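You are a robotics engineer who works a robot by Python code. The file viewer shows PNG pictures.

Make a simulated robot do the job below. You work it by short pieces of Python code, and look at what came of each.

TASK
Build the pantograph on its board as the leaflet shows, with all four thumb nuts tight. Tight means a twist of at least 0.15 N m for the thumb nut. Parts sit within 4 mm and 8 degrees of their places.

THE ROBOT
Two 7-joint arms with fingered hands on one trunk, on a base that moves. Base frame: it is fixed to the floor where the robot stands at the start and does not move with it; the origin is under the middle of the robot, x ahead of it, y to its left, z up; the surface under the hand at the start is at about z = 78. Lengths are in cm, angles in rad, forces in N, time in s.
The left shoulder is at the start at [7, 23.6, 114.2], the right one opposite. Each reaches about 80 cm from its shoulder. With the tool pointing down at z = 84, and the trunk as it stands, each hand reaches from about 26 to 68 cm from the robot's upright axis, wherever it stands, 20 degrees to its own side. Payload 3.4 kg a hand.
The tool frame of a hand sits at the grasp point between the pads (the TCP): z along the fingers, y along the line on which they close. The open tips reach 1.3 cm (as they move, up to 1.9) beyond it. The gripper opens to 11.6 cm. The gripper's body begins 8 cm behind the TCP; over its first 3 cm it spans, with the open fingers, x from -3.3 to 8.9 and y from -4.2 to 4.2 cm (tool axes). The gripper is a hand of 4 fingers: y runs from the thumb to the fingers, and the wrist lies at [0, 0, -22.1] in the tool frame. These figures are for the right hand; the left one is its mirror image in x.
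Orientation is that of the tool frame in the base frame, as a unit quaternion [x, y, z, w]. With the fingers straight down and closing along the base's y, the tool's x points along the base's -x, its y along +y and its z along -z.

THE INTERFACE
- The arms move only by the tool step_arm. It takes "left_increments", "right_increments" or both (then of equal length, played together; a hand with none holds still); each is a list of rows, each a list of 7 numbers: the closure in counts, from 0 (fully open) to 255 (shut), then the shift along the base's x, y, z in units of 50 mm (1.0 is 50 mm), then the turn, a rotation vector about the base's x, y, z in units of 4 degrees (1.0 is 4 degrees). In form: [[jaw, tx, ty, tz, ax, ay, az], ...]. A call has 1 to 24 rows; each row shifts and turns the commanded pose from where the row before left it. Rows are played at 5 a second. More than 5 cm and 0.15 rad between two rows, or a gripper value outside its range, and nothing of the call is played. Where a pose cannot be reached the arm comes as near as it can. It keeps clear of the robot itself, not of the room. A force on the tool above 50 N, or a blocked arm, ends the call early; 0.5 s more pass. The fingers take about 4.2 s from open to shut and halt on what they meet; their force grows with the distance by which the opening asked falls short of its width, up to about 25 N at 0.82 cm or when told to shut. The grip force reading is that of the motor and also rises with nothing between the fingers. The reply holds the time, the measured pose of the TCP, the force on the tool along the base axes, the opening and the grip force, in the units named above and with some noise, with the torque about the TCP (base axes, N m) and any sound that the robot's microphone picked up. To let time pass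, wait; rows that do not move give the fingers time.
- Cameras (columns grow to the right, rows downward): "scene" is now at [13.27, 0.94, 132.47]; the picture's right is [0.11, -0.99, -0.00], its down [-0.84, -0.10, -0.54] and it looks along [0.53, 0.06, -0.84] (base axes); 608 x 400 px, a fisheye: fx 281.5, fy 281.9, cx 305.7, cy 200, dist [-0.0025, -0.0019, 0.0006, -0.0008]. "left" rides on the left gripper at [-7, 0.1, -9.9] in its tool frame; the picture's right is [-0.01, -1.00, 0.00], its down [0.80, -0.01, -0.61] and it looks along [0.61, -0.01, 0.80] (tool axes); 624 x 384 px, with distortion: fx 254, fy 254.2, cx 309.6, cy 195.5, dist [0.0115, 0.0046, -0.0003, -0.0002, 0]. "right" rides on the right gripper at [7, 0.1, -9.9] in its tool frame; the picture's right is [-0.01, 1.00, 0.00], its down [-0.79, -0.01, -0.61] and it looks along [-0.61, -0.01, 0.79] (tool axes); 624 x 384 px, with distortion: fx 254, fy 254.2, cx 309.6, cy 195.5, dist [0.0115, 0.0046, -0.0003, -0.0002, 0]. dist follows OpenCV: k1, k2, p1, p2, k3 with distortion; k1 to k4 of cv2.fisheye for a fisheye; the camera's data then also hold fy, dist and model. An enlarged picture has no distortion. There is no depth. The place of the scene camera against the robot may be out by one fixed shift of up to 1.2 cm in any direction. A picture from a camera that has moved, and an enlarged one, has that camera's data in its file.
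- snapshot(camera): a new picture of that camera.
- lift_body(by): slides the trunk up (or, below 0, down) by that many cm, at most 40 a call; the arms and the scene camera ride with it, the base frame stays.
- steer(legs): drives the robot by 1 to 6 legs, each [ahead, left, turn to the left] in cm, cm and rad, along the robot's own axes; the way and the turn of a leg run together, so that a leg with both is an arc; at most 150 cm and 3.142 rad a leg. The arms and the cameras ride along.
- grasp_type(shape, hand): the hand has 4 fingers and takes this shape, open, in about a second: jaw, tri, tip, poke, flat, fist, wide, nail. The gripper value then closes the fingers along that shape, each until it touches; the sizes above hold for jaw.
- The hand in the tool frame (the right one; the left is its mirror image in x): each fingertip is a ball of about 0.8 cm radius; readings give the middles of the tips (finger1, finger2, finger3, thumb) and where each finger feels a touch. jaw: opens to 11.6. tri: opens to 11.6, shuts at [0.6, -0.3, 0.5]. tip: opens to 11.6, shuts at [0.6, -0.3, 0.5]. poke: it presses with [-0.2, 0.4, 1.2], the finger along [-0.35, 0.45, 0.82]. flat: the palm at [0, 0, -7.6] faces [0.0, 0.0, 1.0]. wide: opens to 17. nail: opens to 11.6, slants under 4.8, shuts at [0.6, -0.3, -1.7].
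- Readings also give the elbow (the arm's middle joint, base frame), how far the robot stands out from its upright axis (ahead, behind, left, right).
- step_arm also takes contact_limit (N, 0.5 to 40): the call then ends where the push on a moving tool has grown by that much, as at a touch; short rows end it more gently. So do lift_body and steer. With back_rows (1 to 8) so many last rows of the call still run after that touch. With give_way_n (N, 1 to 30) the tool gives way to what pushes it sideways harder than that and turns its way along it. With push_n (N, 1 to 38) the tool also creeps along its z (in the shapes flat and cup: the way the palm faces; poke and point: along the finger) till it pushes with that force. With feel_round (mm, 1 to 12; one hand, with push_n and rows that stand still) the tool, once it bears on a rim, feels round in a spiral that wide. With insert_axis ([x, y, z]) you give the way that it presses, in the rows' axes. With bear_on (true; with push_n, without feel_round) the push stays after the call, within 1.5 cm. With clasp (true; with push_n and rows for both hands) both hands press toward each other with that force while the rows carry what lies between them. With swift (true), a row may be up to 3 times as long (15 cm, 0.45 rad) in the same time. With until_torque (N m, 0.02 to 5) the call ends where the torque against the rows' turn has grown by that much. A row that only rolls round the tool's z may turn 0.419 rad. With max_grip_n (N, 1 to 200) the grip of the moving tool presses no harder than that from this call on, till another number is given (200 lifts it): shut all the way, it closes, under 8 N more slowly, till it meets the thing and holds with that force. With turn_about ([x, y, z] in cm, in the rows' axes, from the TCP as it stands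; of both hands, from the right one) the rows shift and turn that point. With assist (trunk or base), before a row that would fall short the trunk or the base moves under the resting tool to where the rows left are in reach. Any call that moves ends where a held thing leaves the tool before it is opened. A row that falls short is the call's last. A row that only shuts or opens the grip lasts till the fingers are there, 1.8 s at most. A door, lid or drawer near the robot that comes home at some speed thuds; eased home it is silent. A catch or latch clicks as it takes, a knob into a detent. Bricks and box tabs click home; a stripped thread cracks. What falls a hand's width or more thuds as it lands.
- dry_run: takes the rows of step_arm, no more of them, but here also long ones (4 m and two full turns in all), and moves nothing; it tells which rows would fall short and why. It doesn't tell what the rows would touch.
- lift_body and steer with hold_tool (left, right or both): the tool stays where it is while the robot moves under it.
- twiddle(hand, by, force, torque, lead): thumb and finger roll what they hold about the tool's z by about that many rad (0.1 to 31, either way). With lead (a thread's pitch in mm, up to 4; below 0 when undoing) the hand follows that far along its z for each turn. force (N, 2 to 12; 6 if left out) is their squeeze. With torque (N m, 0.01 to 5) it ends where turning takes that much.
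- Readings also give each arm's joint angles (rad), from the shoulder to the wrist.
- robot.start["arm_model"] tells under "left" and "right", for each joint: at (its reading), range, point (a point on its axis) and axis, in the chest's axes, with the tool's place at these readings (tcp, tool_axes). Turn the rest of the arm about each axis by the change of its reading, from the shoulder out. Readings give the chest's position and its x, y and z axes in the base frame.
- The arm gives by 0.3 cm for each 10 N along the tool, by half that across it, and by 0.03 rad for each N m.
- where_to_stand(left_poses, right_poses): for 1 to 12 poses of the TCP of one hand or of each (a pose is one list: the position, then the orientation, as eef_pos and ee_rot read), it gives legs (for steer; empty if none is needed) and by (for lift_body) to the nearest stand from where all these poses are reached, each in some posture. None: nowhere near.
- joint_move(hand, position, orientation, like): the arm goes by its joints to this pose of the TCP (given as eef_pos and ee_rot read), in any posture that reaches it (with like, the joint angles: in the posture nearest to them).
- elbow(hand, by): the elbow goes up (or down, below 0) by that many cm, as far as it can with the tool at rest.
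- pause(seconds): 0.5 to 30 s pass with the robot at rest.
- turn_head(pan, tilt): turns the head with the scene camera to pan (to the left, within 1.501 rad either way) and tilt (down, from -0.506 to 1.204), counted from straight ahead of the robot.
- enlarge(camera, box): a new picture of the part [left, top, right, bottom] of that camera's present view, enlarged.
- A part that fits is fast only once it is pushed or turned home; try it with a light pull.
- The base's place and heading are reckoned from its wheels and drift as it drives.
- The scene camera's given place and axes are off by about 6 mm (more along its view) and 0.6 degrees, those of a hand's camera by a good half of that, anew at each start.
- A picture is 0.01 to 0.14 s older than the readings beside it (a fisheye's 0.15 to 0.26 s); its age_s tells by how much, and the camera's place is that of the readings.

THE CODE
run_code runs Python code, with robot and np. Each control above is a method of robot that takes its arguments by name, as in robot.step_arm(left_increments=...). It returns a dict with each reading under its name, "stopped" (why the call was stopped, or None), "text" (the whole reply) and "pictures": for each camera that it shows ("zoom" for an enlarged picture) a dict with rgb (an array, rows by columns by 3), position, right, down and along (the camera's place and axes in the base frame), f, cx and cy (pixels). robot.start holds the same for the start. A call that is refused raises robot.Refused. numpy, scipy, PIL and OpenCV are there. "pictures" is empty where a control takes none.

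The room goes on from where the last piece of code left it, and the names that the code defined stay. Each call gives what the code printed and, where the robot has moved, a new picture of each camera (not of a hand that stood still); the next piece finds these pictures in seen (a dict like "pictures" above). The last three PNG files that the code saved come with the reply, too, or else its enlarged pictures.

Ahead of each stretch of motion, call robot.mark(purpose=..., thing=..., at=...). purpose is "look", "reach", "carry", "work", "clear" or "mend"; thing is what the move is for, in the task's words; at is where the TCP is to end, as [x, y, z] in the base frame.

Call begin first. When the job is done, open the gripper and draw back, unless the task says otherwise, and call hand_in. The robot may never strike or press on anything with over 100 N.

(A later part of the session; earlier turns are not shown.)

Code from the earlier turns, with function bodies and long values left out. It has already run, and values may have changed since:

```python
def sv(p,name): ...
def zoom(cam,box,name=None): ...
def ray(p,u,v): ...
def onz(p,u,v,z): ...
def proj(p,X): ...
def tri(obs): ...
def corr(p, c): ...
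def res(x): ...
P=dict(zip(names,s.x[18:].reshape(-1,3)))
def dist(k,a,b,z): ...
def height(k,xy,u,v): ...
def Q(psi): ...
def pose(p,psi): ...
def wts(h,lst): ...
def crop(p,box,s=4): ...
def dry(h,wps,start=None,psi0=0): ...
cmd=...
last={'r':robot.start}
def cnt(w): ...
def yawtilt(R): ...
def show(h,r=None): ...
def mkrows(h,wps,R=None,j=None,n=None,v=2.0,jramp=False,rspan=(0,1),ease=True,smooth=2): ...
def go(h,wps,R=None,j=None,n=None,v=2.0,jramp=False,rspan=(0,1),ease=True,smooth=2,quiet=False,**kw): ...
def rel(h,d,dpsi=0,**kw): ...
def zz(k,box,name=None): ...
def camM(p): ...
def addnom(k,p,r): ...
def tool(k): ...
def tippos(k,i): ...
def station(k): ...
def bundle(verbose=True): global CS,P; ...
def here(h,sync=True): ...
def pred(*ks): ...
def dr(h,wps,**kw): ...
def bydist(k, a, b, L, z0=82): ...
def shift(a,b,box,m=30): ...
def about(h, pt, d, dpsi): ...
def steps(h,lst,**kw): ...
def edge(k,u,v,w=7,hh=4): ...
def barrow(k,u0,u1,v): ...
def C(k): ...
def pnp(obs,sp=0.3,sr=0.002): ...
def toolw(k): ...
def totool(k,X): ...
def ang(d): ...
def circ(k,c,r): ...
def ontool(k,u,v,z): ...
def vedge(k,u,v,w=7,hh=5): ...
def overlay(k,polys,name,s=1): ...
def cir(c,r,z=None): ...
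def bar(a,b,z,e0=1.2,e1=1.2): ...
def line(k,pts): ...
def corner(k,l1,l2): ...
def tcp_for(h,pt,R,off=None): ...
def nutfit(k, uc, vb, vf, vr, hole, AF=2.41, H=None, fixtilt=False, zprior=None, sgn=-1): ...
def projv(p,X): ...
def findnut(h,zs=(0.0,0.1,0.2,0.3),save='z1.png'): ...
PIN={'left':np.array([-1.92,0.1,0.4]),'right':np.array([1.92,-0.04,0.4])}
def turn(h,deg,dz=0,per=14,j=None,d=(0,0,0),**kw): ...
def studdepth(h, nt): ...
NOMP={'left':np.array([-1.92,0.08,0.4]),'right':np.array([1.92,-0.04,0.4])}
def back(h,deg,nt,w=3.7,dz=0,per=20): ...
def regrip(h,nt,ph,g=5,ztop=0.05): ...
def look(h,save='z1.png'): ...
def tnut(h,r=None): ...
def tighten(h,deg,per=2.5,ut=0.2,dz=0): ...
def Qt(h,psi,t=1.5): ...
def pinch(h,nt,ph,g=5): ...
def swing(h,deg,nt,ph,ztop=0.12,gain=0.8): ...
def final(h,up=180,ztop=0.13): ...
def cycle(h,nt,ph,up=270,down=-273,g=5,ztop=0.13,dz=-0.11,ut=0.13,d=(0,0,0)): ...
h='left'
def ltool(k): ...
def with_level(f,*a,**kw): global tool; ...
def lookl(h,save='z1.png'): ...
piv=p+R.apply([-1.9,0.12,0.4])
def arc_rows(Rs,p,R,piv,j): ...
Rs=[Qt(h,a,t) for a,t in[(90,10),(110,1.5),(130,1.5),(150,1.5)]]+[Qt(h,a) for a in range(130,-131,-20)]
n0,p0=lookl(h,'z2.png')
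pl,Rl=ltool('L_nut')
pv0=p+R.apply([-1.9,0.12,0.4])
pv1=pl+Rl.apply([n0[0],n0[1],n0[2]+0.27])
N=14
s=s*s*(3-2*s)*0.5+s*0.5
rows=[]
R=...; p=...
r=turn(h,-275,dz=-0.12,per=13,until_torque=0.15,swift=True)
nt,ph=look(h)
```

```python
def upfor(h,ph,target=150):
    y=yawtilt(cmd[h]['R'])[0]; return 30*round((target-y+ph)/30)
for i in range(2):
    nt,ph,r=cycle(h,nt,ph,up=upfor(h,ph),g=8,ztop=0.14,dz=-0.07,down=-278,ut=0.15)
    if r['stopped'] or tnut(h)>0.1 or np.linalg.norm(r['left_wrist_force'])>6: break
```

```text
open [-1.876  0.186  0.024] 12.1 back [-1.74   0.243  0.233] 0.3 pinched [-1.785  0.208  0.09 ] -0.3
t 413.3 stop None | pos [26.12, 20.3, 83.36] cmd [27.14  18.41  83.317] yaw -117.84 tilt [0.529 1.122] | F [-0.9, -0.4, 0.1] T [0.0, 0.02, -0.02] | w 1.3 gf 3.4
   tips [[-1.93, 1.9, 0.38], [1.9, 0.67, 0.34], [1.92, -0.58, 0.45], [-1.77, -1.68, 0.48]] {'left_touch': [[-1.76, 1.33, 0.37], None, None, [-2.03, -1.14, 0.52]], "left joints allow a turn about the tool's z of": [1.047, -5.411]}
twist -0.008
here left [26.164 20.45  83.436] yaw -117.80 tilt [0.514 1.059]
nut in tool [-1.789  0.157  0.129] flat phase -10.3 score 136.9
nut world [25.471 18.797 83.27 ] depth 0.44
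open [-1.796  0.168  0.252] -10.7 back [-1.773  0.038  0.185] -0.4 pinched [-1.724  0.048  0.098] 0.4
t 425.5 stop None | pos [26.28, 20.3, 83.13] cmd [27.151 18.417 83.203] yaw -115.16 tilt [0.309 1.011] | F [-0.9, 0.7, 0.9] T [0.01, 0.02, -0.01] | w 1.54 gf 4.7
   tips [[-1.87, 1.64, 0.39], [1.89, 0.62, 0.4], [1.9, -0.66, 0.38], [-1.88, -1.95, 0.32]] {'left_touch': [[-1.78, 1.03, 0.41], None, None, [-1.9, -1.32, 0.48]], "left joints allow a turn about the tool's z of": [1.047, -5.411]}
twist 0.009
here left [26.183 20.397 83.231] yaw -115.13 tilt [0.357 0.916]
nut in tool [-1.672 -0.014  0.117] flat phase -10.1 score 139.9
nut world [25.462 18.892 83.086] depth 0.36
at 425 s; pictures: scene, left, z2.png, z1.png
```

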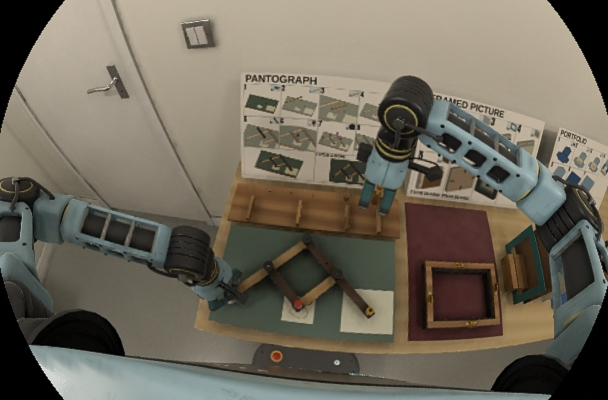

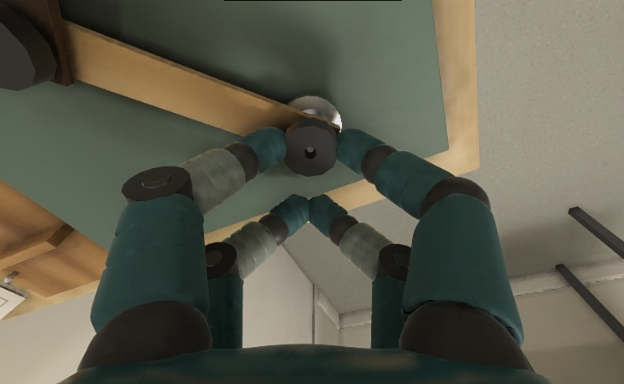

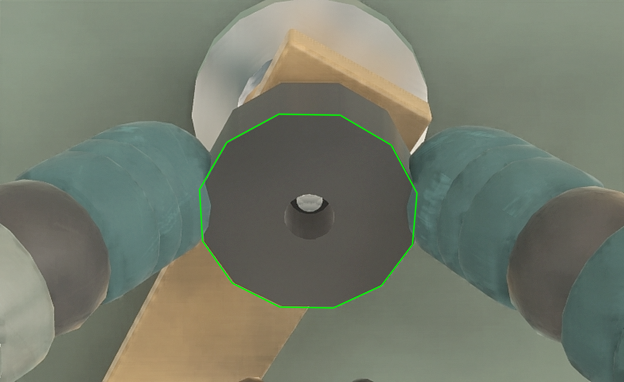

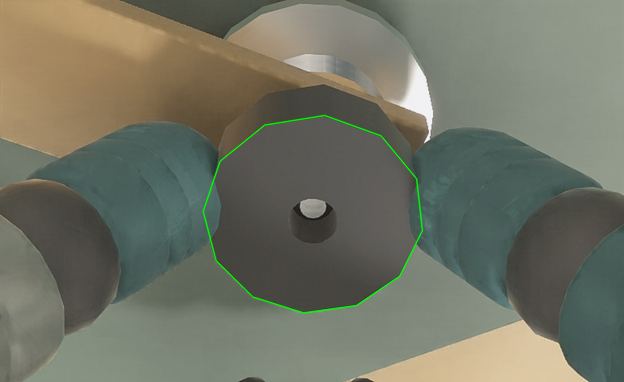

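```python
steps(h,[([0,0,0],0,cnt(3.7))])
n0,p0=look(h,None)
swing(h,upfor(h,p0),n0,p0,ztop=0.08,gain=0.7)
n1,p1=look(h,None)
assert np.linalg.norm((n1-NOMP[h])[:2])<0.5
pinch(h,n1,p1,9)
n2,p2=look(h,'z2.png'); PIN[h][:2]=n2[:2]
r=turn(h,-278,dz=-0.06,per=14,until_torque=0.15,swift=True); print('twist',tnut(h))
nt,ph=look(h)
```

```text
t 426.6 stop None | pos [26.24, 20.29, 83.17] cmd [26.183 20.397 83.231] yaw -114.91 tilt [0.403 1.073] | F [0.6, 0.2, 0.2] T [-0.01, -0.02, 0.0] | w 3.76 gf 0.0
   tips [[-1.87, 2.62, 0.39], [1.93, 2.59, 0.4], [1.95, -2.68, 0.39], [-1.91, -2.65, 0.35]] {'left_mean force': [-0.76, 0.09, 0.3], 'right_mean force': [0.0, -0.1, 0.09], "left joints allow a turn about the tool's z of": [1.047, -5.411]}
here left [26.152 20.395 83.273] yaw -114.97 tilt [0.391 0.913]
nut in tool [-1.655 -0.015  0.168] flat phase -9.5 score 139.2
nut world [25.441 18.903 83.077] depth 0.35
t 430.3 stop None | pos [27.51, 18.24, 83.34] cmd [26.152 20.395 83.273] yaw 164.49 tilt [ 1.073 -0.609] | F [-0.3, 1.0, -0.1] T [-0.01, 0.01, 0.03] | w 3.77 gf 0.0
   tips [[-1.87, 2.62, 0.39], [1.93, 2.59, 0.4], [1.87, -2.69, 0.35], [-1.88, -2.6, 0.33]] {"left joints allow a turn about the tool's z of": [6.109, -1.047]}
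here left [27.38  18.45  83.252] yaw 164.44 tilt [ 1.047 -0.517]
nut in tool [-2.037  0.034  0.101] flat phase -0.1 score 137.0
nut world [25.41  18.962 83.11 ] depth 0.38
t 433.4 stop None | pos [27.53, 18.23, 83.34] cmd [27.38  18.45  83.252] yaw 164.26 tilt [ 1.103 -0.384] | F [0.5, -0.3, -0.1] T [-0.05, -0.01, 0.03] | w 1.36 gf 4.4
   tips [[-1.9, 1.8, 0.38], [1.91, 0.57, 0.45], [1.85, -0.54, 0.49], [-1.94, -1.84, 0.44]] {'left_mean force': [0.45, -0.25, 0.03], 'left_touch': [[-2.12, 1.19, 0.42], None, None, [-2.08, -1.31, 0.38]], 'right_mean force': [-0.1, 0.05, 0.17], "left joints allow a turn about the tool's z of": [6.109, -1.047]}
t 433.9 stop None | pos [27.53, 18.23, 83.34] cmd [27.38  18.45  83.252] yaw 164.37 tilt [ 1.104 -0.383] | F [0.5, -0.5, 0.5] T [-0.07, -0.02, 0.02] | w 1.36 gf 4.4
   tips [[-1.9, 1.8, 0.38], [1.91, 0.57, 0.45], [1.85, -0.54, 0.49], [-1.94, -1.84, 0.44]] {'left_mean force': [1.2, -0.3, -0.01], 'left_touch': [[-2.18, 1.21, 0.39], None, None, [-2.06, -1.27, 0.39]], 'right_mean force': [-0.14, -0.14, 0.23], "left joints allow a turn about the tool's z of": [6.109, -1.047]}
t 434.4 stop None | pos [27.53, 18.23, 83.34] cmd [27.38  18.45  83.252] yaw 164.37 tilt [ 1.104 -0.383] | F [0.9, -0.9, 0.7] T [-0.01, 0.01, -0.01] | w 1.36 gf 4.3
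   tips [[-1.9, 1.8, 0.38], [1.91, 0.57, 0.45], [1.85, -0.54, 0.49], [-1.94, -1.84, 0.44]] {'left_mean force': [0.7, -0.3, 0.05], 'left_touch': [[-2.08, 1.23, 0.28], None, None, [-2.07, -1.3, 0.49]], 'right_mean force': [-0.16, -0.22, -0.13], "left joints allow a turn about the tool's z of": [6.109, -1.047]}
t 434.9 stop None | pos [27.53, 18.23, 83.34] cmd [27.38  18.45  83.252] yaw 164.37 tilt [ 1.104 -0.383] | F [0.3, -0.9, -0.1] T [0.01, -0.03, 0.01] | w 1.36 gf 3.4
   tips [[-1.9, 1.8, 0.38], [1.91, 0.57, 0.45], [1.85, -0.54, 0.49], [-1.94, -1.84, 0.44]] {'left_mean force': [1.36, -0.51, -0.14], 'left_touch': [[-2.07, 1.09, 0.35], None, None, [-2.12, -1.25, 0.35]], 'right_mean force': [0.42, 0.12, 0.09], "left joints allow a turn about the tool's z of": [6.109, -1.047]}
t 435.4 stop None | pos [27.53, 18.23, 83.34] cmd [27.38  18.45  83.252] yaw 164.37 tilt [ 1.104 -0.383] | F [0.7, -0.9, -0.8] T [-0.03, -0.03, 0.01] | w 1.36 gf 4.0
   tips [[-1.9, 1.8, 0.38], [1.91, 0.57, 0.45], [1.85, -0.54, 0.49], [-1.94, -1.84, 0.44]] {'left_mean force': [0.68, -0.55, -0.15], 'left_touch': [[-2.18, 1.15, 0.45], None, None, [-2.1, -1.3, 0.38]], 'right_mean force': [0.02, -0.13, 0.11], "left joints allow a turn about the tool's z of": [6.109, -1.047]}
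here left [27.41  18.431 83.255] yaw 164.27 tilt [ 1.078 -0.506]
nut in tool [-2.057  0.012  0.147] flat phase -1.0 score 137.5
nut world [25.43  18.976 83.066] depth 0.38
t 440.2 stop None | pos [26.4, 20.6, 83.2] cmd [27.41  18.431 83.255] yaw -113.42 tilt [0.293 1.015] | F [2.2, 1.9, 0.2] T [0.03, -0.05, 0.06] | w 1.41 gf 9.2
   tips [[-1.9, 1.8, 0.38], [1.99, 0.54, 0.39], [1.96, -0.62, 0.41], [-1.91, -1.72, 0.4]] {'left_touch': [[-1.97, 1.34, 0.39], None, None, [-2.17, -1.17, 0.43]], "left joints allow a turn about the tool's z of": [1.047, -5.934]}
twist 0.03382285892134598
here left [26.228 20.859 83.046] yaw -113.63 tilt [0.138 0.963]
nut in tool [-2.078  0.038  0.154] flat phase -4.8 score 132.7
nut world [25.43  18.942 82.858] depth 0.29
at 440 s; pictures: scene, left, z2.png, z1.png
```

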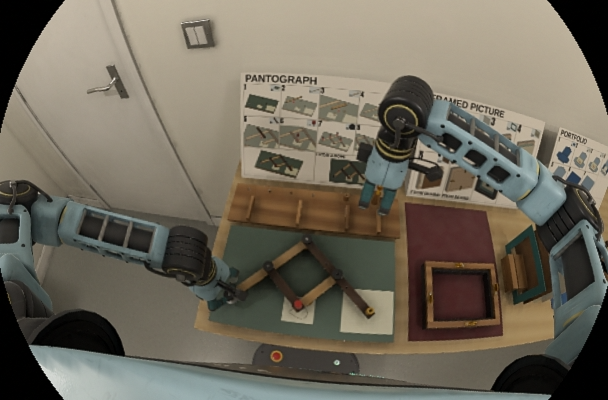

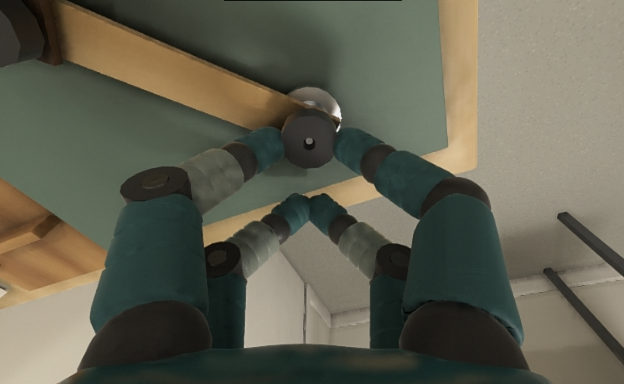

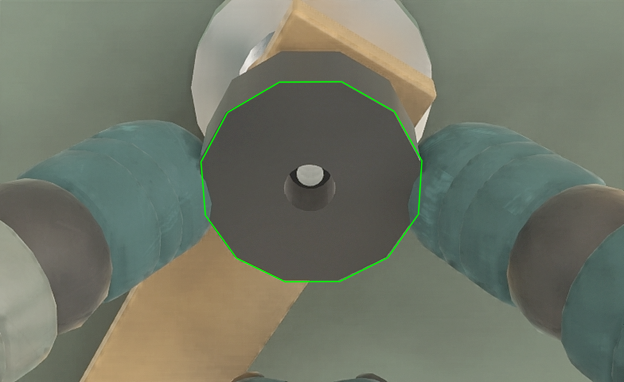

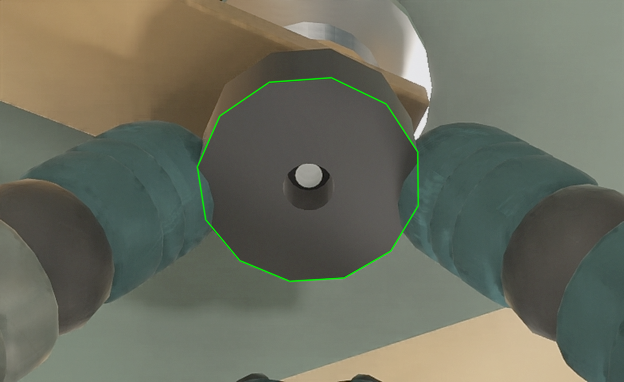

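```python
h='left'
print(last['r']['text'])
zz('S1',[0,0,608,400],'z3.png')
zz('L1',[150,60,480,330],'z2.png')
nt,ph=look(h)
print(nt,ph)
```

```text
clock: 440.2
left_eef_pos: [26.4, 20.6, 83.2]
left_ee_rot: [0.836, 0.549, 0.007, -0.006]
left_wrist_force: [2.2, 1.9, 0.2]
left_torque: [0.03, -0.05, 0.06]
left_grip_width: 1.41
left_grasp_force: 9.2
left_shape: tip
left_fingertips: [[-1.9, 1.8, 0.38], [1.99, 0.54, 0.39], [1.96, -0.62, 0.41], [-1.91, -1.72, 0.4]]
left_touch: [[-1.97, 1.34, 0.39], -, -, [-2.17, -1.17, 0.43]]
left_joint angles: [1.251, 1.077, -2.101, 2.328, -2.306, 1.155, -2.086]
left_elbow: [20.97, 46.56, 119.78]
right_eef_pos: [44.29, -9.91, 98.62]
right_ee_rot: [-0.609, 0.793, 0.0, 0.0]
right_wrist_force: [0.3, 0.1, 0.4]
right_torque: [0.01, 0.0, -0.04]
right_grip_width: 3.45
right_grasp_force: 0.0
right_shape: tri
right_fingertips: [[1.89, 2.48, 0.49], [-1.94, 2.52, 0.41], [-1.99, -2.5, 0.37], [1.9, -2.48, 0.37]]
right_joint angles: [1.185, 0.599, -1.292, 1.836, -1.866, 1.702, 1.433]
right_elbow: [29.96, -36.61, 117.91]
left joints allow a turn about the tool's z of: [1.047, -5.934]
trunk travel left (down, up): [-76.6, 17.4]
robot x, y, heading: [-0.04, -0.39, 0.0]
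stands out: [50.9, 26.3, 53.4, 43.4]
chest position: [0.51, 0.11, 126.04]
chest axes: [[1.0, 0.0, -0.003], [0.0, 1.0, -0.0008], [0.003, 0.0008, 1.0]]
head pan, tilt: [0.115, 1.002]
here left [26.228 20.859 83.046] yaw -113.63 tilt [0.138 0.963]
nut in tool [-2.07   0.038  0.174] flat phase -4.9 score 132.6
nut world [25.434 18.95  82.838] depth 0.29
[-2.07   0.038  0.174] -4.880538416769056
at 440 s; pictures: z3.png, z2.png, z1.png
```

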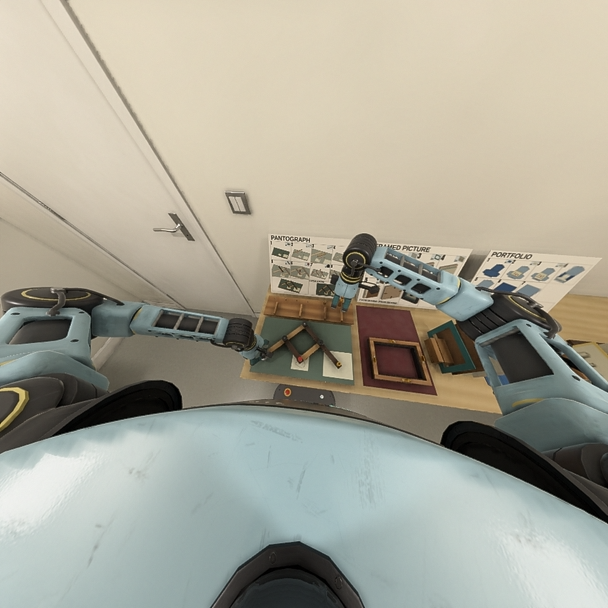

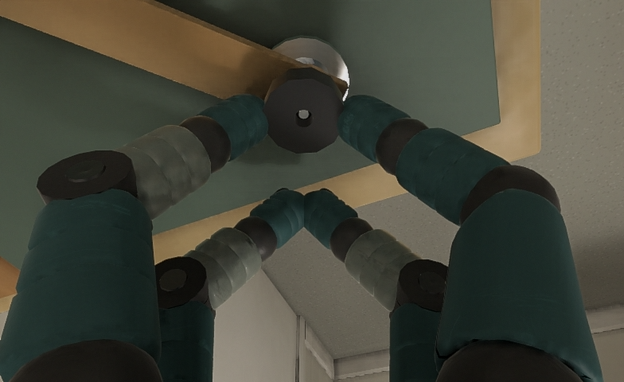

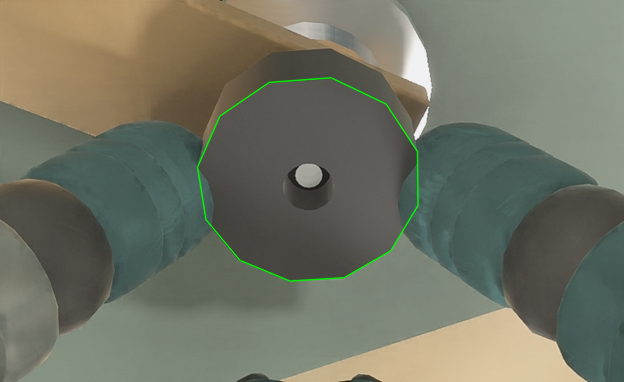

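```python
robot.mark(purpose='work',thing='thumb nut',at=[26.3,20.7,83.1])
nt,ph,r=final('left',up=150,ztop=0.1)
print(r['text'])
```

```text
t 441.4 stop None | pos [26.38, 20.59, 83.32] cmd [26.228 20.859 83.046] yaw -113.42 tilt [0.293 1.015] | F [0.2, 0.6, 1.1] T [-0.03, 0.02, 0.01] | w 3.72 gf 0.0
   tips [[-1.88, 2.64, 0.45], [1.83, 2.64, 0.49], [1.9, -2.62, 0.43], [-1.97, -2.64, 0.43]] {'left_mean force': [0.64, 0.69, -0.43], 'right_mean force': [0.22, -0.12, 0.07], "left joints allow a turn about the tool's z of": [1.047, -5.934]}
here left [26.162 20.652 83.174] yaw -113.50 tilt [0.19  1.007]
nut in tool [-2.007  0.084  0.149] flat phase -4.0 score 134.7
nut world [25.439 18.781 82.99 ] depth 0.32
t 443.9 stop None | pos [24.27, 17.5, 83.1] cmd [26.162 20.652 83.174] yaw 40.24 tilt [-1.133 -0.903] | F [0.1, -0.1, -0.5] T [-0.03, 0.02, -0.02] | w 3.63 gf 0.0
   tips [[-1.88, 2.64, 0.45], [1.84, 2.73, 0.51], [1.83, -2.72, 0.47], [-1.93, -2.6, 0.45]] {"left joints allow a turn about the tool's z of": [3.84, -2.618]}
here left [24.235 17.545 83.399] yaw 40.40 tilt [-0.931 -0.884]
nut in tool [-1.813  0.192  0.222] flat phase -1.3 score 127.9
nut world [25.487 18.863 83.137] depth 0.32
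t 446.1 stop None | pos [24.23, 17.51, 83.05] cmd [24.235 17.545 83.399] yaw 40.24 tilt [-1.133 -0.903] | F [-0.2, -0.5, 0.6] T [0.01, 0.05, 0.02] | w 1.28 gf 23.6
   tips [[-1.92, 1.84, 0.42], [1.98, 0.57, 0.4], [1.86, -0.32, 0.41], [-1.93, -1.45, 0.33]] {'left_mean force': [-0.05, 0.17, 0.22], 'left_touch': [[-1.88, 1.37, 0.43], None, None, [-2.0, -1.08, 0.33]], 'right_mean force': [-0.09, 0.08, -0.02], "left joints allow a turn about the tool's z of": [3.84, -2.618]}
here left [24.247 17.597 83.159] yaw 40.20 tilt [-0.997 -0.81 ]
nut in tool [-1.854  0.147  0.083] flat phase -0.6 score 126.5
nut world [25.566 18.904 83.035] depth 0.32
t 451.8 stop stopped in row 23 (left hand): the torque grew by the amount asked; the commanded pose is now the measured one | pos [24.79, 20.45, 83.09] cmd [24.247 17.597 83.159] yaw -66.33 tilt [-0.458  1.394] | F [1.5, -0.7, -0.1] T [0.01, -0.02, 0.25] | w 1.27 gf 22.5
   tips [[-1.92, 1.74, 0.44], [1.98, 0.57, 0.4], [1.86, -0.32, 0.41], [-1.95, -1.65, 0.43]] {'left_touch': [[-1.95, 1.33, 0.42], None, None, [-1.81, -1.1, 0.4]], "left joints allow a turn about the tool's z of": [1.92, -4.538], 'stopped in row 23 (left hand)': 'the torque grew by the amount asked; the commanded pose is now the measured one'}
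twist 0.232
here left [24.673 20.489 83.114] yaw -66.46 tilt [-0.409  1.353]
nut in tool [-1.87   0.109  0.14 ] flat phase -6.5 score 126.0
nut world [25.519 18.822 82.929] depth 0.27
clock: 451.8
left_eef_pos: [24.79, 20.45, 83.09]
left_ee_rot: [0.547, 0.837, 0.008, -0.01]
left_wrist_force: [1.5, -0.7, -0.1]
left_torque: [0.01, -0.02, 0.25]
left_grip_width: 1.27
left_grasp_force: 22.5
left_shape: tip
left_fingertips: [[-1.92, 1.74, 0.44], [1.98, 0.57, 0.4], [1.86, -0.32, 0.41], [-1.95, -1.65, 0.43]]
left_touch: [[-1.95, 1.33, 0.42], -, -, [-1.81, -1.1, 0.4]]
left_joint angles: [1.117, 1.107, -1.995, 2.358, -2.349, 1.213, -1.271]
left_elbow: [19.67, 46.65, 118.46]
right_eef_pos: [44.25, -9.96, 98.49]
right_ee_rot: [-0.609, 0.793, 0.0, 0.0]
right_wrist_force: [0.0, -0.3, -0.1]
right_torque: [0.0, 0.01, 0.0]
right_grip_width: 3.45
right_grasp_force: 0.0
right_shape: tri
right_fingertips: [[1.89, 2.48, 0.49], [-1.94, 2.52, 0.41], [-1.99, -2.5, 0.37], [1.9, -2.48, 0.37]]
right_joint angles: [1.185, 0.599, -1.292, 1.834, -1.868, 1.7, 1.433]
right_elbow: [29.71, -36.77, 117.66]
left joints allow a turn about the tool's z of: [1.92, -4.538]
trunk travel left (down, up): [-76.7, 17.3]
robot x, y, heading: [-0.04, -0.39, 0.0]
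stands out: [50.8, 26.3, 53.5, 43.4]
chest position: [0.28, -0.06, 126.06]
chest axes: [[1.0, 0.0, -0.0024], [0.0, 1.0, -0.0001], [0.0024, 0.0001, 1.0]]
head pan, tilt: [0.115, 1.002]
stopped in row 23 (left hand): the torque grew by the amount asked; the commanded pose is now the measured one
at 452 s; pictures: scene, left, z2.png, z1.png
```

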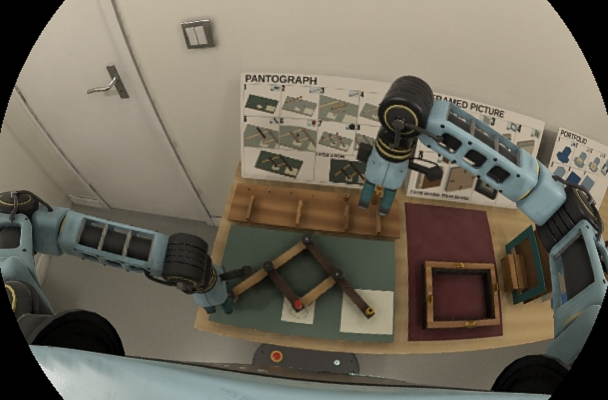

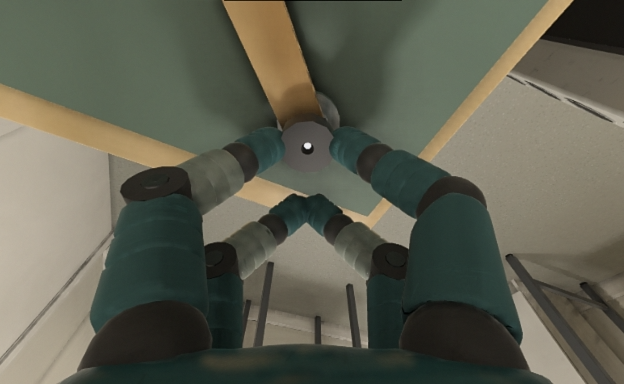

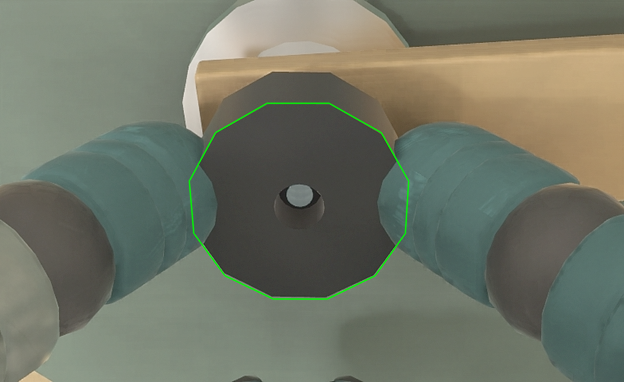

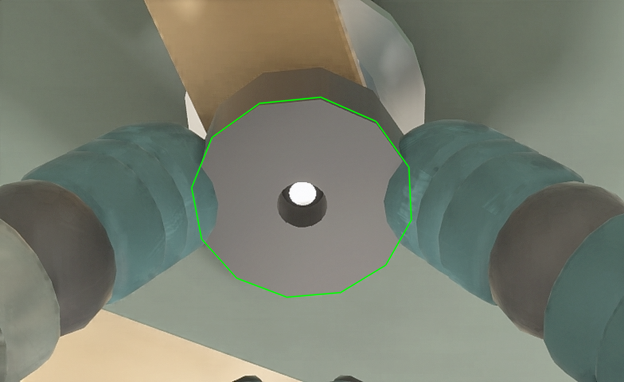

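```python
PIN[h][:2]=nt[:2]
r=tighten(h,15,per=2.5,ut=0.07)
nt,ph=look(h)
print(nt,ph)
```

```text
t 453.9 stop stopped in row 6 (left hand): the torque grew by the amount asked; the commanded pose is now the measured one | pos [25.13, 20.6, 83.19] cmd [24.673 20.489 83.114] yaw -79.29 tilt [-0.151  1.613] | F [0.1, -1.5, 0.3] T [-0.06, -0.02, 0.32] | w 1.29 gf 22.9
   tips [[-1.92, 1.74, 0.44], [1.98, 0.57, 0.4], [1.86, -0.32, 0.41], [-1.94, -1.54, 0.41]] {'left_touch': [[-1.98, 1.19, 0.35], None, None, [-1.82, -1.13, 0.33]], "left joints allow a turn about the tool's z of": [1.745, -4.712], 'stopped in row 6 (left hand)': 'the torque grew by the amount asked; the commanded pose is now the measured one'}
twist 0.325
here left [24.981 20.636 83.168] yaw -79.23 tilt [-0.076  1.447]
nut in tool [-1.872  0.115  0.147] flat phase -8.4 score 132.4
nut world [25.444 18.823 82.974] depth 0.28
[-1.872  0.115  0.147] -8.445459057024546
at 454 s; pictures: scene, left, z1.png
```

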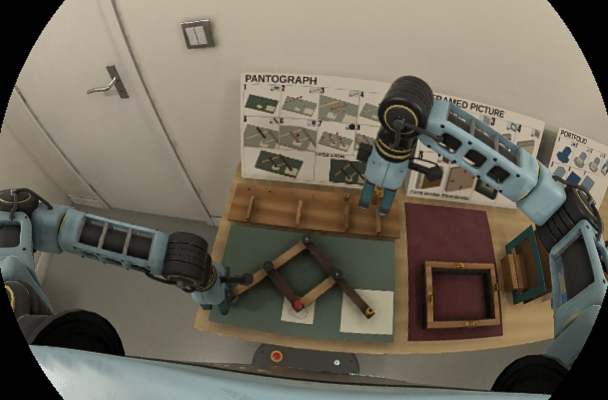

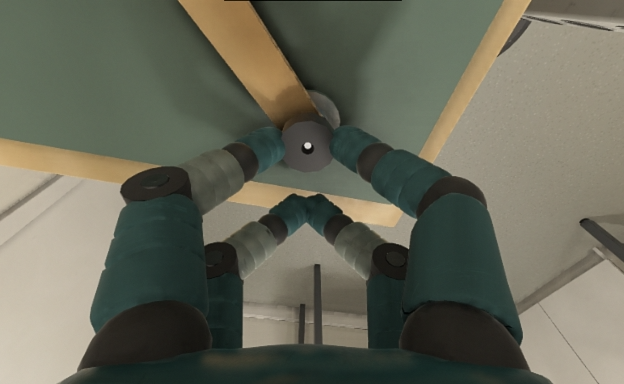

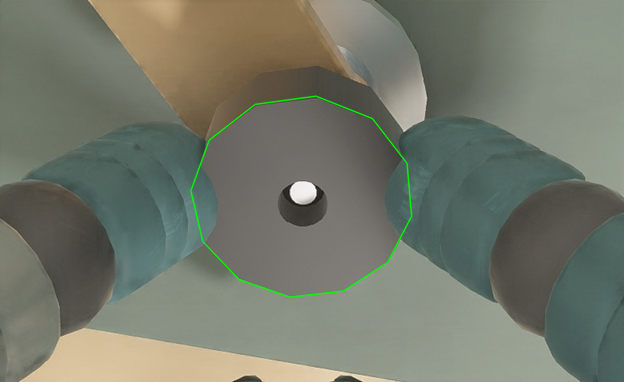

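```python
robot.mark(purpose='clear',thing='thumb nut',at=[38,22,96])
steps(h,[([0,0,0],0,cnt(3.7))])
n0,p0=look(h)
p=cmd[h]['p'].copy()
wps=[p+[0,0,2.5],p+[0.5,0.2,6],[31,22,94],[38,22,96]]
print(dr(h,wps,R=Q(70),n=24,rspan=(0.12,1)))
```

```text
t 455.1 stop None | pos [25.13, 20.64, 83.15] cmd [24.981 20.636 83.168] yaw -79.61 tilt [-0.235  1.687] | F [-0.3, 0.7, -0.4] T [0.02, -0.01, 0.02] | w 3.84 gf 0.1
   tips [[-1.97, 2.77, 0.46], [1.88, 2.58, 0.45], [1.91, -2.57, 0.41], [-1.88, -2.61, 0.36]] {'left_mean force': [-0.16, -0.28, 0.67], 'right_mean force': [-0.29, -0.09, -0.16], "left joints allow a turn about the tool's z of": [1.745, -4.712]}
here left [24.865 20.717 83.173] yaw -79.74 tilt [-0.12   1.555]
nut in tool [-1.907  0.123  0.1  ] flat phase -9.1 score 131.1
nut world [25.325 18.865 83.021] depth 0.28
every row is in reach
left fingertips at the last pose, as now bent (base frame): [[36.4, 24.6, 95.4], [35.2, 20.9, 95.4], [40.1, 19.2, 95.5], [41.4, 22.8, 95.5]]
at 455 s; pictures: scene, left, z1.png
```

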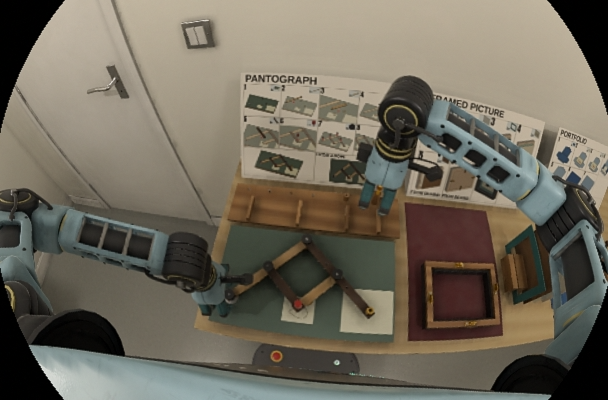

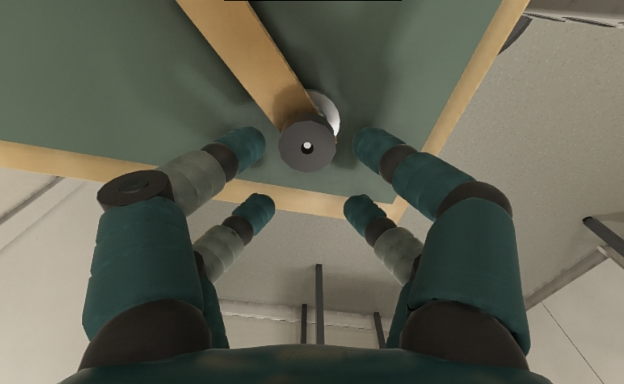

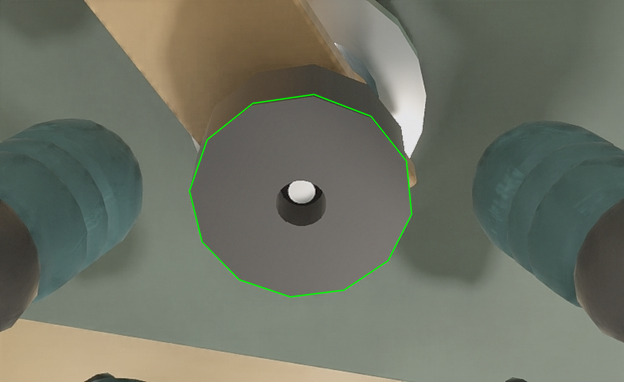

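```python
r=go(h,wps,R=Q(58),n=24,rspan=(0.12,1))
here('left'); here('right')
print(P['pen'])
zz('R1',[0,0,624,384],'z1.png')
zz('S1',[200,180,420,350],'z2.png')
```

```text
t 460.6 stop None | pos [38.39, 21.82, 95.91] cmd [38. 22. 96.] yaw 58.15 tilt [ 0.156 -0.044] | F [-0.3, -0.4, -0.1] T [0.01, -0.01, 0.02] | w 3.61 gf 0.0
   tips [[-1.97, 2.77, 0.46], [1.88, 2.58, 0.45], [1.86, -2.7, 0.53], [-1.82, -2.6, 0.5]] {"left joints allow a turn about the tool's z of": [3.491, -2.443]}
here left [38.301 21.879 95.958] yaw 58.05 tilt [0.178 0.007]
here right [44.155 -9.956 98.539] yaw 75.22 tilt [-0.039  0.005]
[ 55.621 -14.021  87.083]
at 461 s; pictures: scene, left, z1.png, z2.png
```

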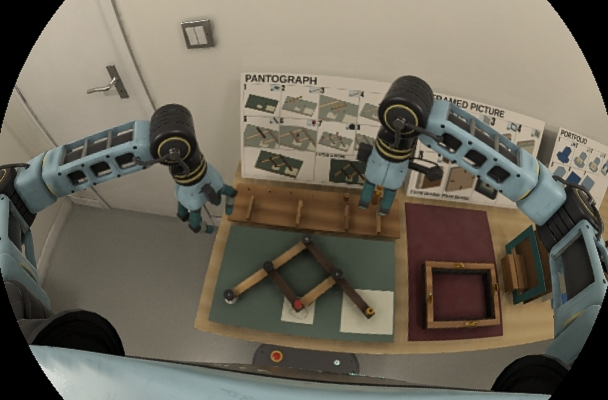

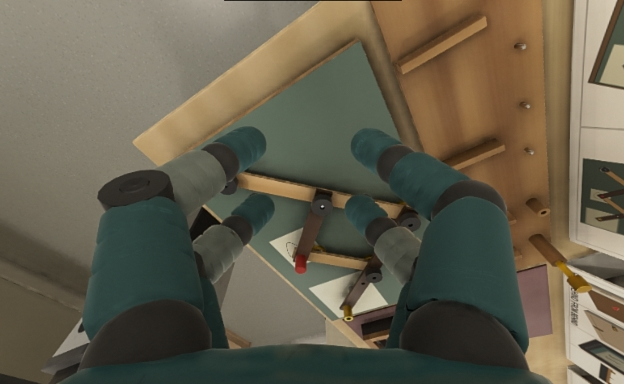

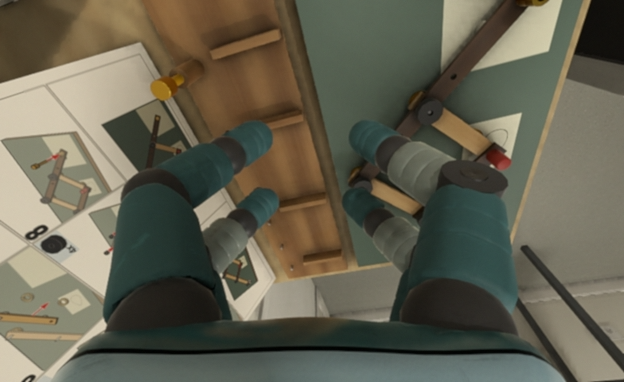

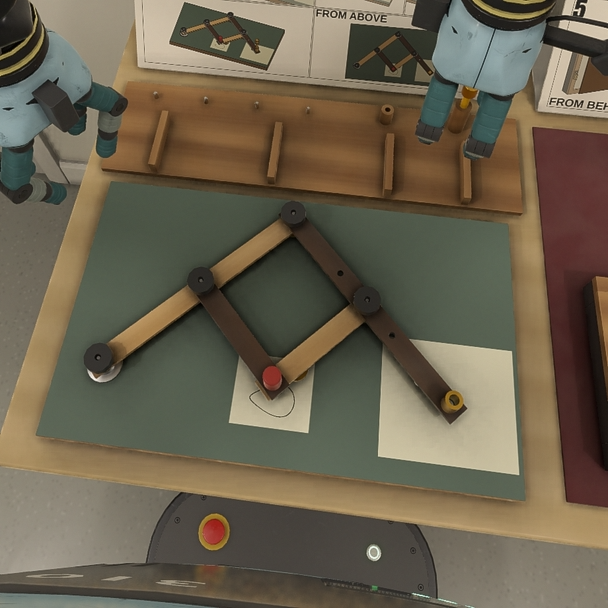

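```python
zz('R2',[125,45,229,109],'z1.png')
zz('L2',[510,228,614,300],'z2.png')
zz('R3',[0,125,130,225],'z3.png')
for k in ['R2','L2']: print(k,proj(C(k),P['pen']))
```

```text
R2 [215.945 278.669]
L2 [411.863 314.065]
at 461 s; pictures: z1.png, z2.png, z3.png
```

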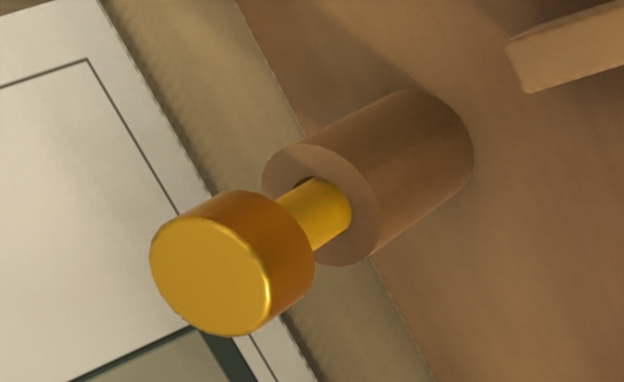

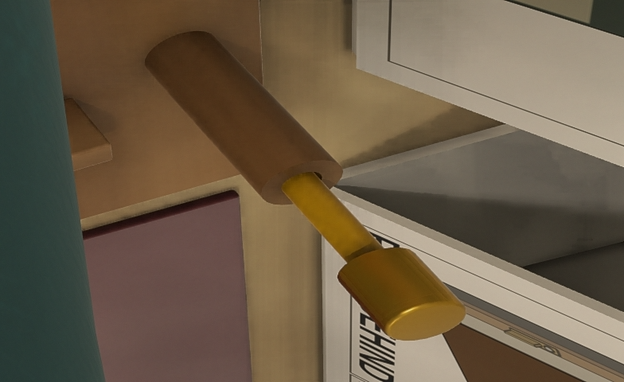

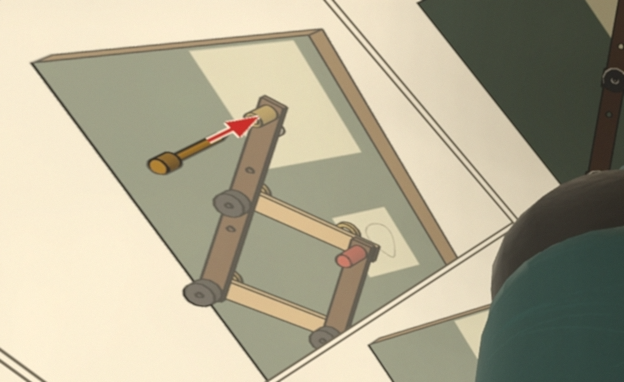

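```python
X,e=tri([(C('R2'),211,276),(C('L2'),425,321)]); print('cap top',X,e)
X2,e=tri([(C('R2'),321,205),(C('L2'),303,182)]); print('holder top',X2,e)
print(onz(C('R2'),211,276,87.08), onz(C('R2'),321,205,83.3))
# cap diameter
print(dist('R2',(172,222),(250,330),87.08))
h='right'
for psi in (75,85,60):
    tp=tcp_for(h,[55.6,-14.0,86.4],psi,[1.9,-0.03,0.45]); print(psi,tp)
    print(dr(h,[tp+[-1.5,0.3,6],tp+[0,0,3]],R=Q(psi)))
    print(dr(h,[tp+[-1.5,0.3,6],tp+[0,0,3],tp],R=Q(psi)))
```

```text
cap top [ 55.675 -14.078  87.235] [np.float64(0.08428042335876823), np.float64(0.08428042335876997)]
holder top [ 55.808 -14.094  83.272] [np.float64(0.10360818669312336), np.float64(0.1036081866931043)]
[ 55.671 -14.069  87.08 ] [ 55.677 -14.106  83.3  ]
1.5256201956894226
75 [ 56.063 -12.157  86.85 ]
every row is in reach
right fingertips at the last pose, as now bent (base frame): [[53.2, -13.3, 89.4], [54.2, -9.6, 89.5], [59.1, -10.9, 89.5], [58.1, -14.6, 89.5]]
every row is in reach
right fingertips at the last pose, as now bent (base frame): [[53.2, -13.3, 86.4], [54.2, -9.6, 86.5], [59.1, -10.9, 86.5], [58.1, -14.6, 86.5]]
85 [ 55.736 -12.105  86.85 ]
every row is in reach
right fingertips at the last pose, as now bent (base frame): [[53.2, -13.7, 89.4], [53.5, -10.0, 89.5], [58.5, -10.4, 89.5], [58.2, -14.2, 89.5]]
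every row is in reach
right fingertips at the last pose, as now bent (base frame): [[53.2, -13.7, 86.4], [53.5, -10.0, 86.5], [58.5, -10.4, 86.5], [58.1, -14.2, 86.5]]
60 [ 56.524 -12.34   86.85 ]
every row is in reach
right fingertips at the last pose, as now bent (base frame): [[53.5, -12.7, 89.4], [55.4, -9.4, 89.5], [59.7, -11.9, 89.5], [57.8, -15.2, 89.5]]
every row is in reach
right fingertips at the last pose, as now bent (base frame): [[53.5, -12.7, 86.4], [55.4, -9.4, 86.5], [59.7, -11.9, 86.5], [57.8, -15.2, 86.5]]
at 461 s; pictures: scene
```

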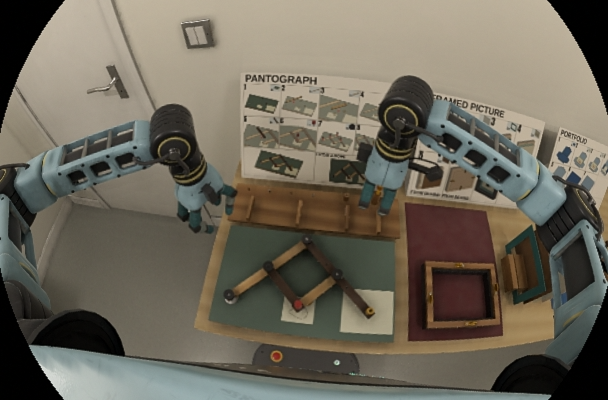

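```python
zz('SP1',[335,278,402,345],'z1.png')
zz('LP1',[296,272,400,336],'z2.png')
zz('RP1',[470,0,574,64],'z3.png')
pred('SP1','LP1','RP1')
for psi in (75,90,60):
    tp=tcp_for(h,[55.6,-14.0,86.4],75,[1.9,-0.03,0.45])
    ts=tcp_for(h,[25.1,-12.4,86.6],psi,[1.9,-0.03,0.45]); print(psi,ts)
    print(dr(h,[tp+[0,0,8],ts+[0,0,8],ts],R=Q(psi),n=24))
```

```text
SP1 {'Q1': [87.0, 79.0], 'Q2': [73.0, 440.0], 'k3': [119.0, 78.0]}
LP1 {'Q2': [70.0, 100.0], 'sB1': [457.0, 27.0], 'sB1L': [459.0, 28.0], 'k3': [399.0, 69.0]}
RP1 {'Q2': [485.0, 303.0]}
75 [ 25.563 -10.557  87.05 ]
every row is in reach
right fingertips at the last pose, as now bent (base frame): [[22.7, -11.7, 86.6], [23.7, -8.0, 86.7], [28.5, -9.3, 86.7], [27.5, -13.0, 86.7]]
90 [ 25.07 -10.5   87.05]
every row is in reach
right fingertips at the last pose, as now bent (base frame): [[22.6, -12.4, 86.6], [22.6, -8.6, 86.7], [27.6, -8.6, 86.7], [27.6, -12.4, 86.7]]
60 [ 26.024 -10.74   87.05 ]
every row is in reach
right fingertips at the last pose, as now bent (base frame): [[23.0, -11.1, 86.5], [24.9, -7.8, 86.6], [29.2, -10.3, 86.6], [27.3, -13.6, 86.6]]
at 461 s; pictures: scene, z1.png, z2.png, z3.png
```

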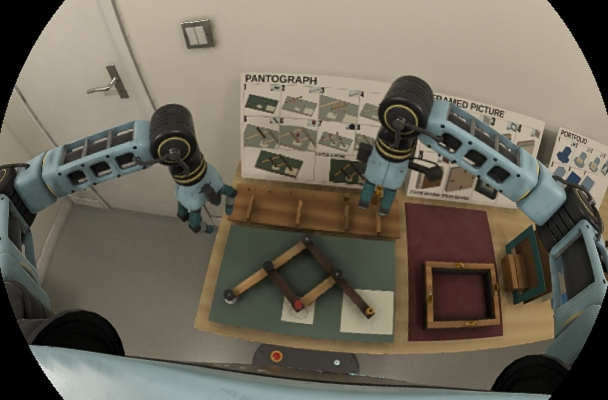

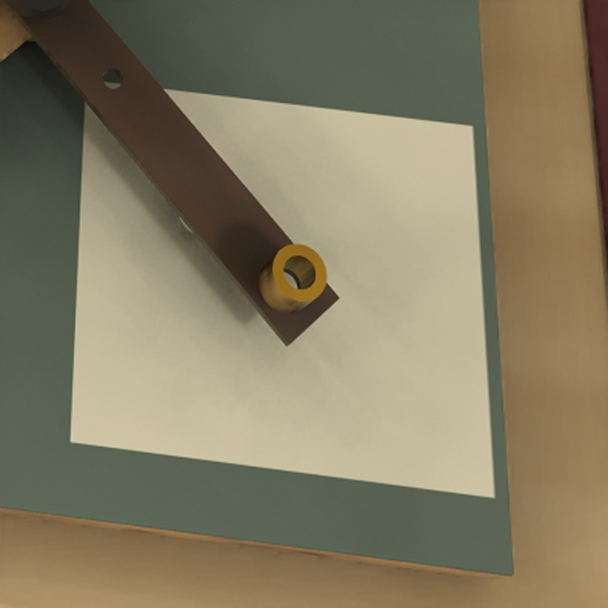

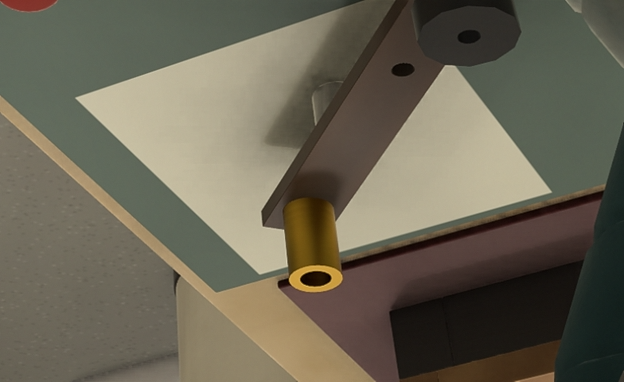

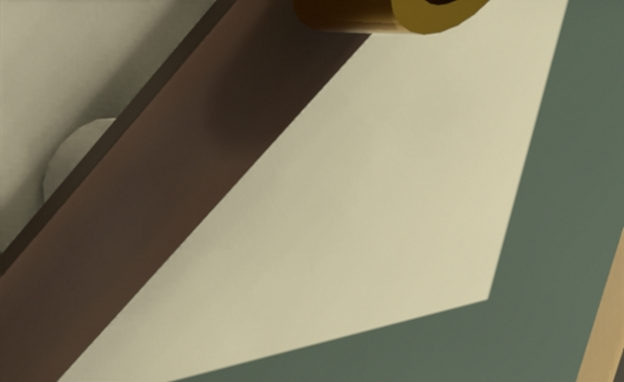

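```python
pnp([('SP1','Q2',70.5,441.5),('SP1','k3',113.5,78)],0.3)
pnp([('LP1','Q2',75.5,97.5),('LP1','k3',403,70)],0.3)
X,e=tri([(C('SP1'),299,273),(C('LP1'),315,278)]); print('sleeve',X,e); P['slv']=X
for nme,a,b in [('Q3',(495,497.5),(259.5,274)),('Q4',(473,126),(552,192.5))]:
    X,e=tri([(C('SP1'),*a),(C('LP1'),*b)]); print(nme,X,e,onz(C('SP1'),*a,79.96)); P[nme]=onz(C('SP1'),*a,79.96)
h='right'; OFF=np.array([1.9,-0.03,0.43])
tp=tcp_for(h,[55.67,-14.07,86.4],75,OFF)
robot.mark(purpose='reach',thing='pencil',at=tp.tolist())
r=go(h,[tp+[-1.5,0.3,6.5],tp+[0,0,2.6]],R=Q(75),j=cnt(2.9),n=12)
here(h)
zz('RQ1',[240,80,390,200],'z1.png')
zz('LQ1',[510,228,624,330],'z2.png')
print(proj(C('RQ1'),[55.67,-14.07,87.08]))
```

```text
pnp SP world shift [ 0.034 -0.102 -0.08 ] rot deg [ 0.006 -0.015 -0.112] res [-1.3 -0.3  1.4  0.4]
pnp LP world shift [-0.027  0.198  0.092] rot deg [0.004 0.085 0.025] res [-0.2  1.1  0.2 -1. ]
sleeve [ 24.998 -12.183  83.953] [np.float64(0.021782702274883336), np.float64(0.021782702274886344)]
Q3 [ 20.403 -18.376  79.922] [np.float64(0.023681887306326786), np.float64(0.023681887306324086)] [ 20.379 -18.35   79.96 ]
Q4 [ 30.663 -18.518  79.936] [np.float64(0.05502380006909828), np.float64(0.05502380006909115)] [ 30.605 -18.483  79.96 ]
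t 463.5 stop None | pos [56.13, -12.13, 89.51] cmd [ 56.133 -12.227  89.43 ] yaw 75.05 tilt [0. 0.] | F [0.4, 0.4, 0.6] T [0.04, -0.01, 0.02] | w 2.89 gf 0.1
   tips [[1.97, 2.27, 0.49], [-1.9, 2.22, 0.48], [-1.93, -2.34, 0.52], [1.86, -2.31, 0.47]] {"right joints allow a turn about the tool's z of": [2.094, -4.014]}
here right [ 56.181 -12.231  89.481] yaw 75.07 tilt [0.009 0.003]
[299.534 136.223]
at 463 s; pictures: scene, right, z1.png, z2.png
```

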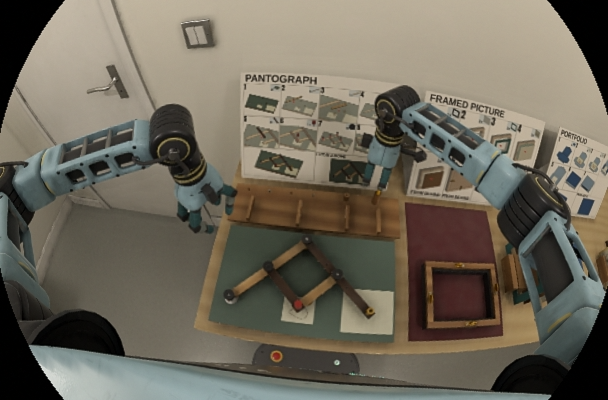

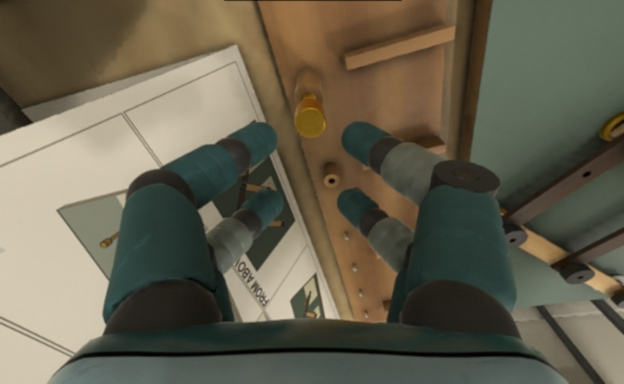

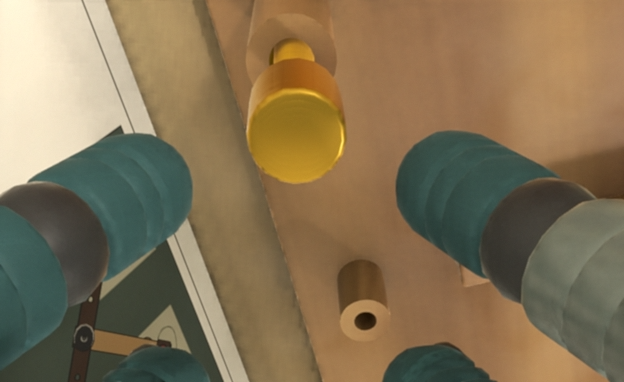

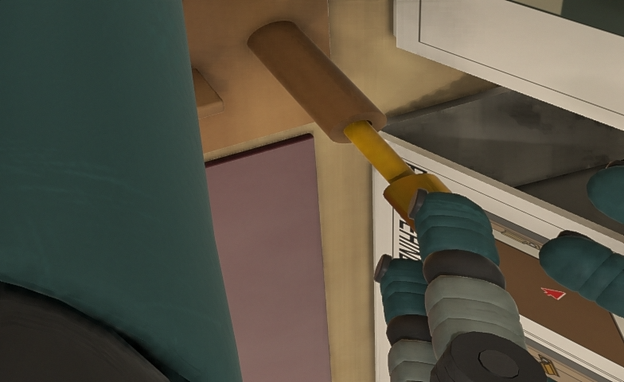

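```python
X=onz(C('RQ1'),296,136,87.08); print(X,totool('RQ1',X))
print(tri([(C('R2'),211,276),(C('RQ1'),296,136)]))
t=totool('RQ1',X); d=cmd[h]['R'].apply(t-[1.9,-0.03,-0.22]); print(d)
r=go(h,cmd[h]['p']+d,n=5,contact_limit=3)
here(h)
zz('RQ2',[258,115,362,179],'z1.png')
print(proj(C('RQ2'),X))
```

```text
[ 55.723 -14.089  87.08 ] [ 1.913 -0.035  2.401]
(array([ 55.731, -14.055,  86.984]), [np.float64(0.0027611161884515635), np.float64(0.002761116188448735)])
[ 0.002 -0.014 -2.621]
t 465.0 stop None | pos [56.32, -12.23, 86.81] cmd [ 56.183 -12.245  86.86 ] yaw 75.05 tilt [0. 0.] | F [0.2, 0.0, 0.1] T [0.0, 0.0, 0.03] | w 2.89 gf 0.1
   tips [[1.97, 2.27, 0.49], [-1.9, 2.22, 0.48], [-1.93, -2.34, 0.52], [1.86, -2.31, 0.47]] {"right joints allow a turn about the tool's z of": [2.094, -4.014]}
here right [ 56.301 -12.189  86.847] yaw 75.20 tilt [-0.081 -0.005]
[328.112 177.059]
at 465 s; pictures: scene, right, z1.png
```

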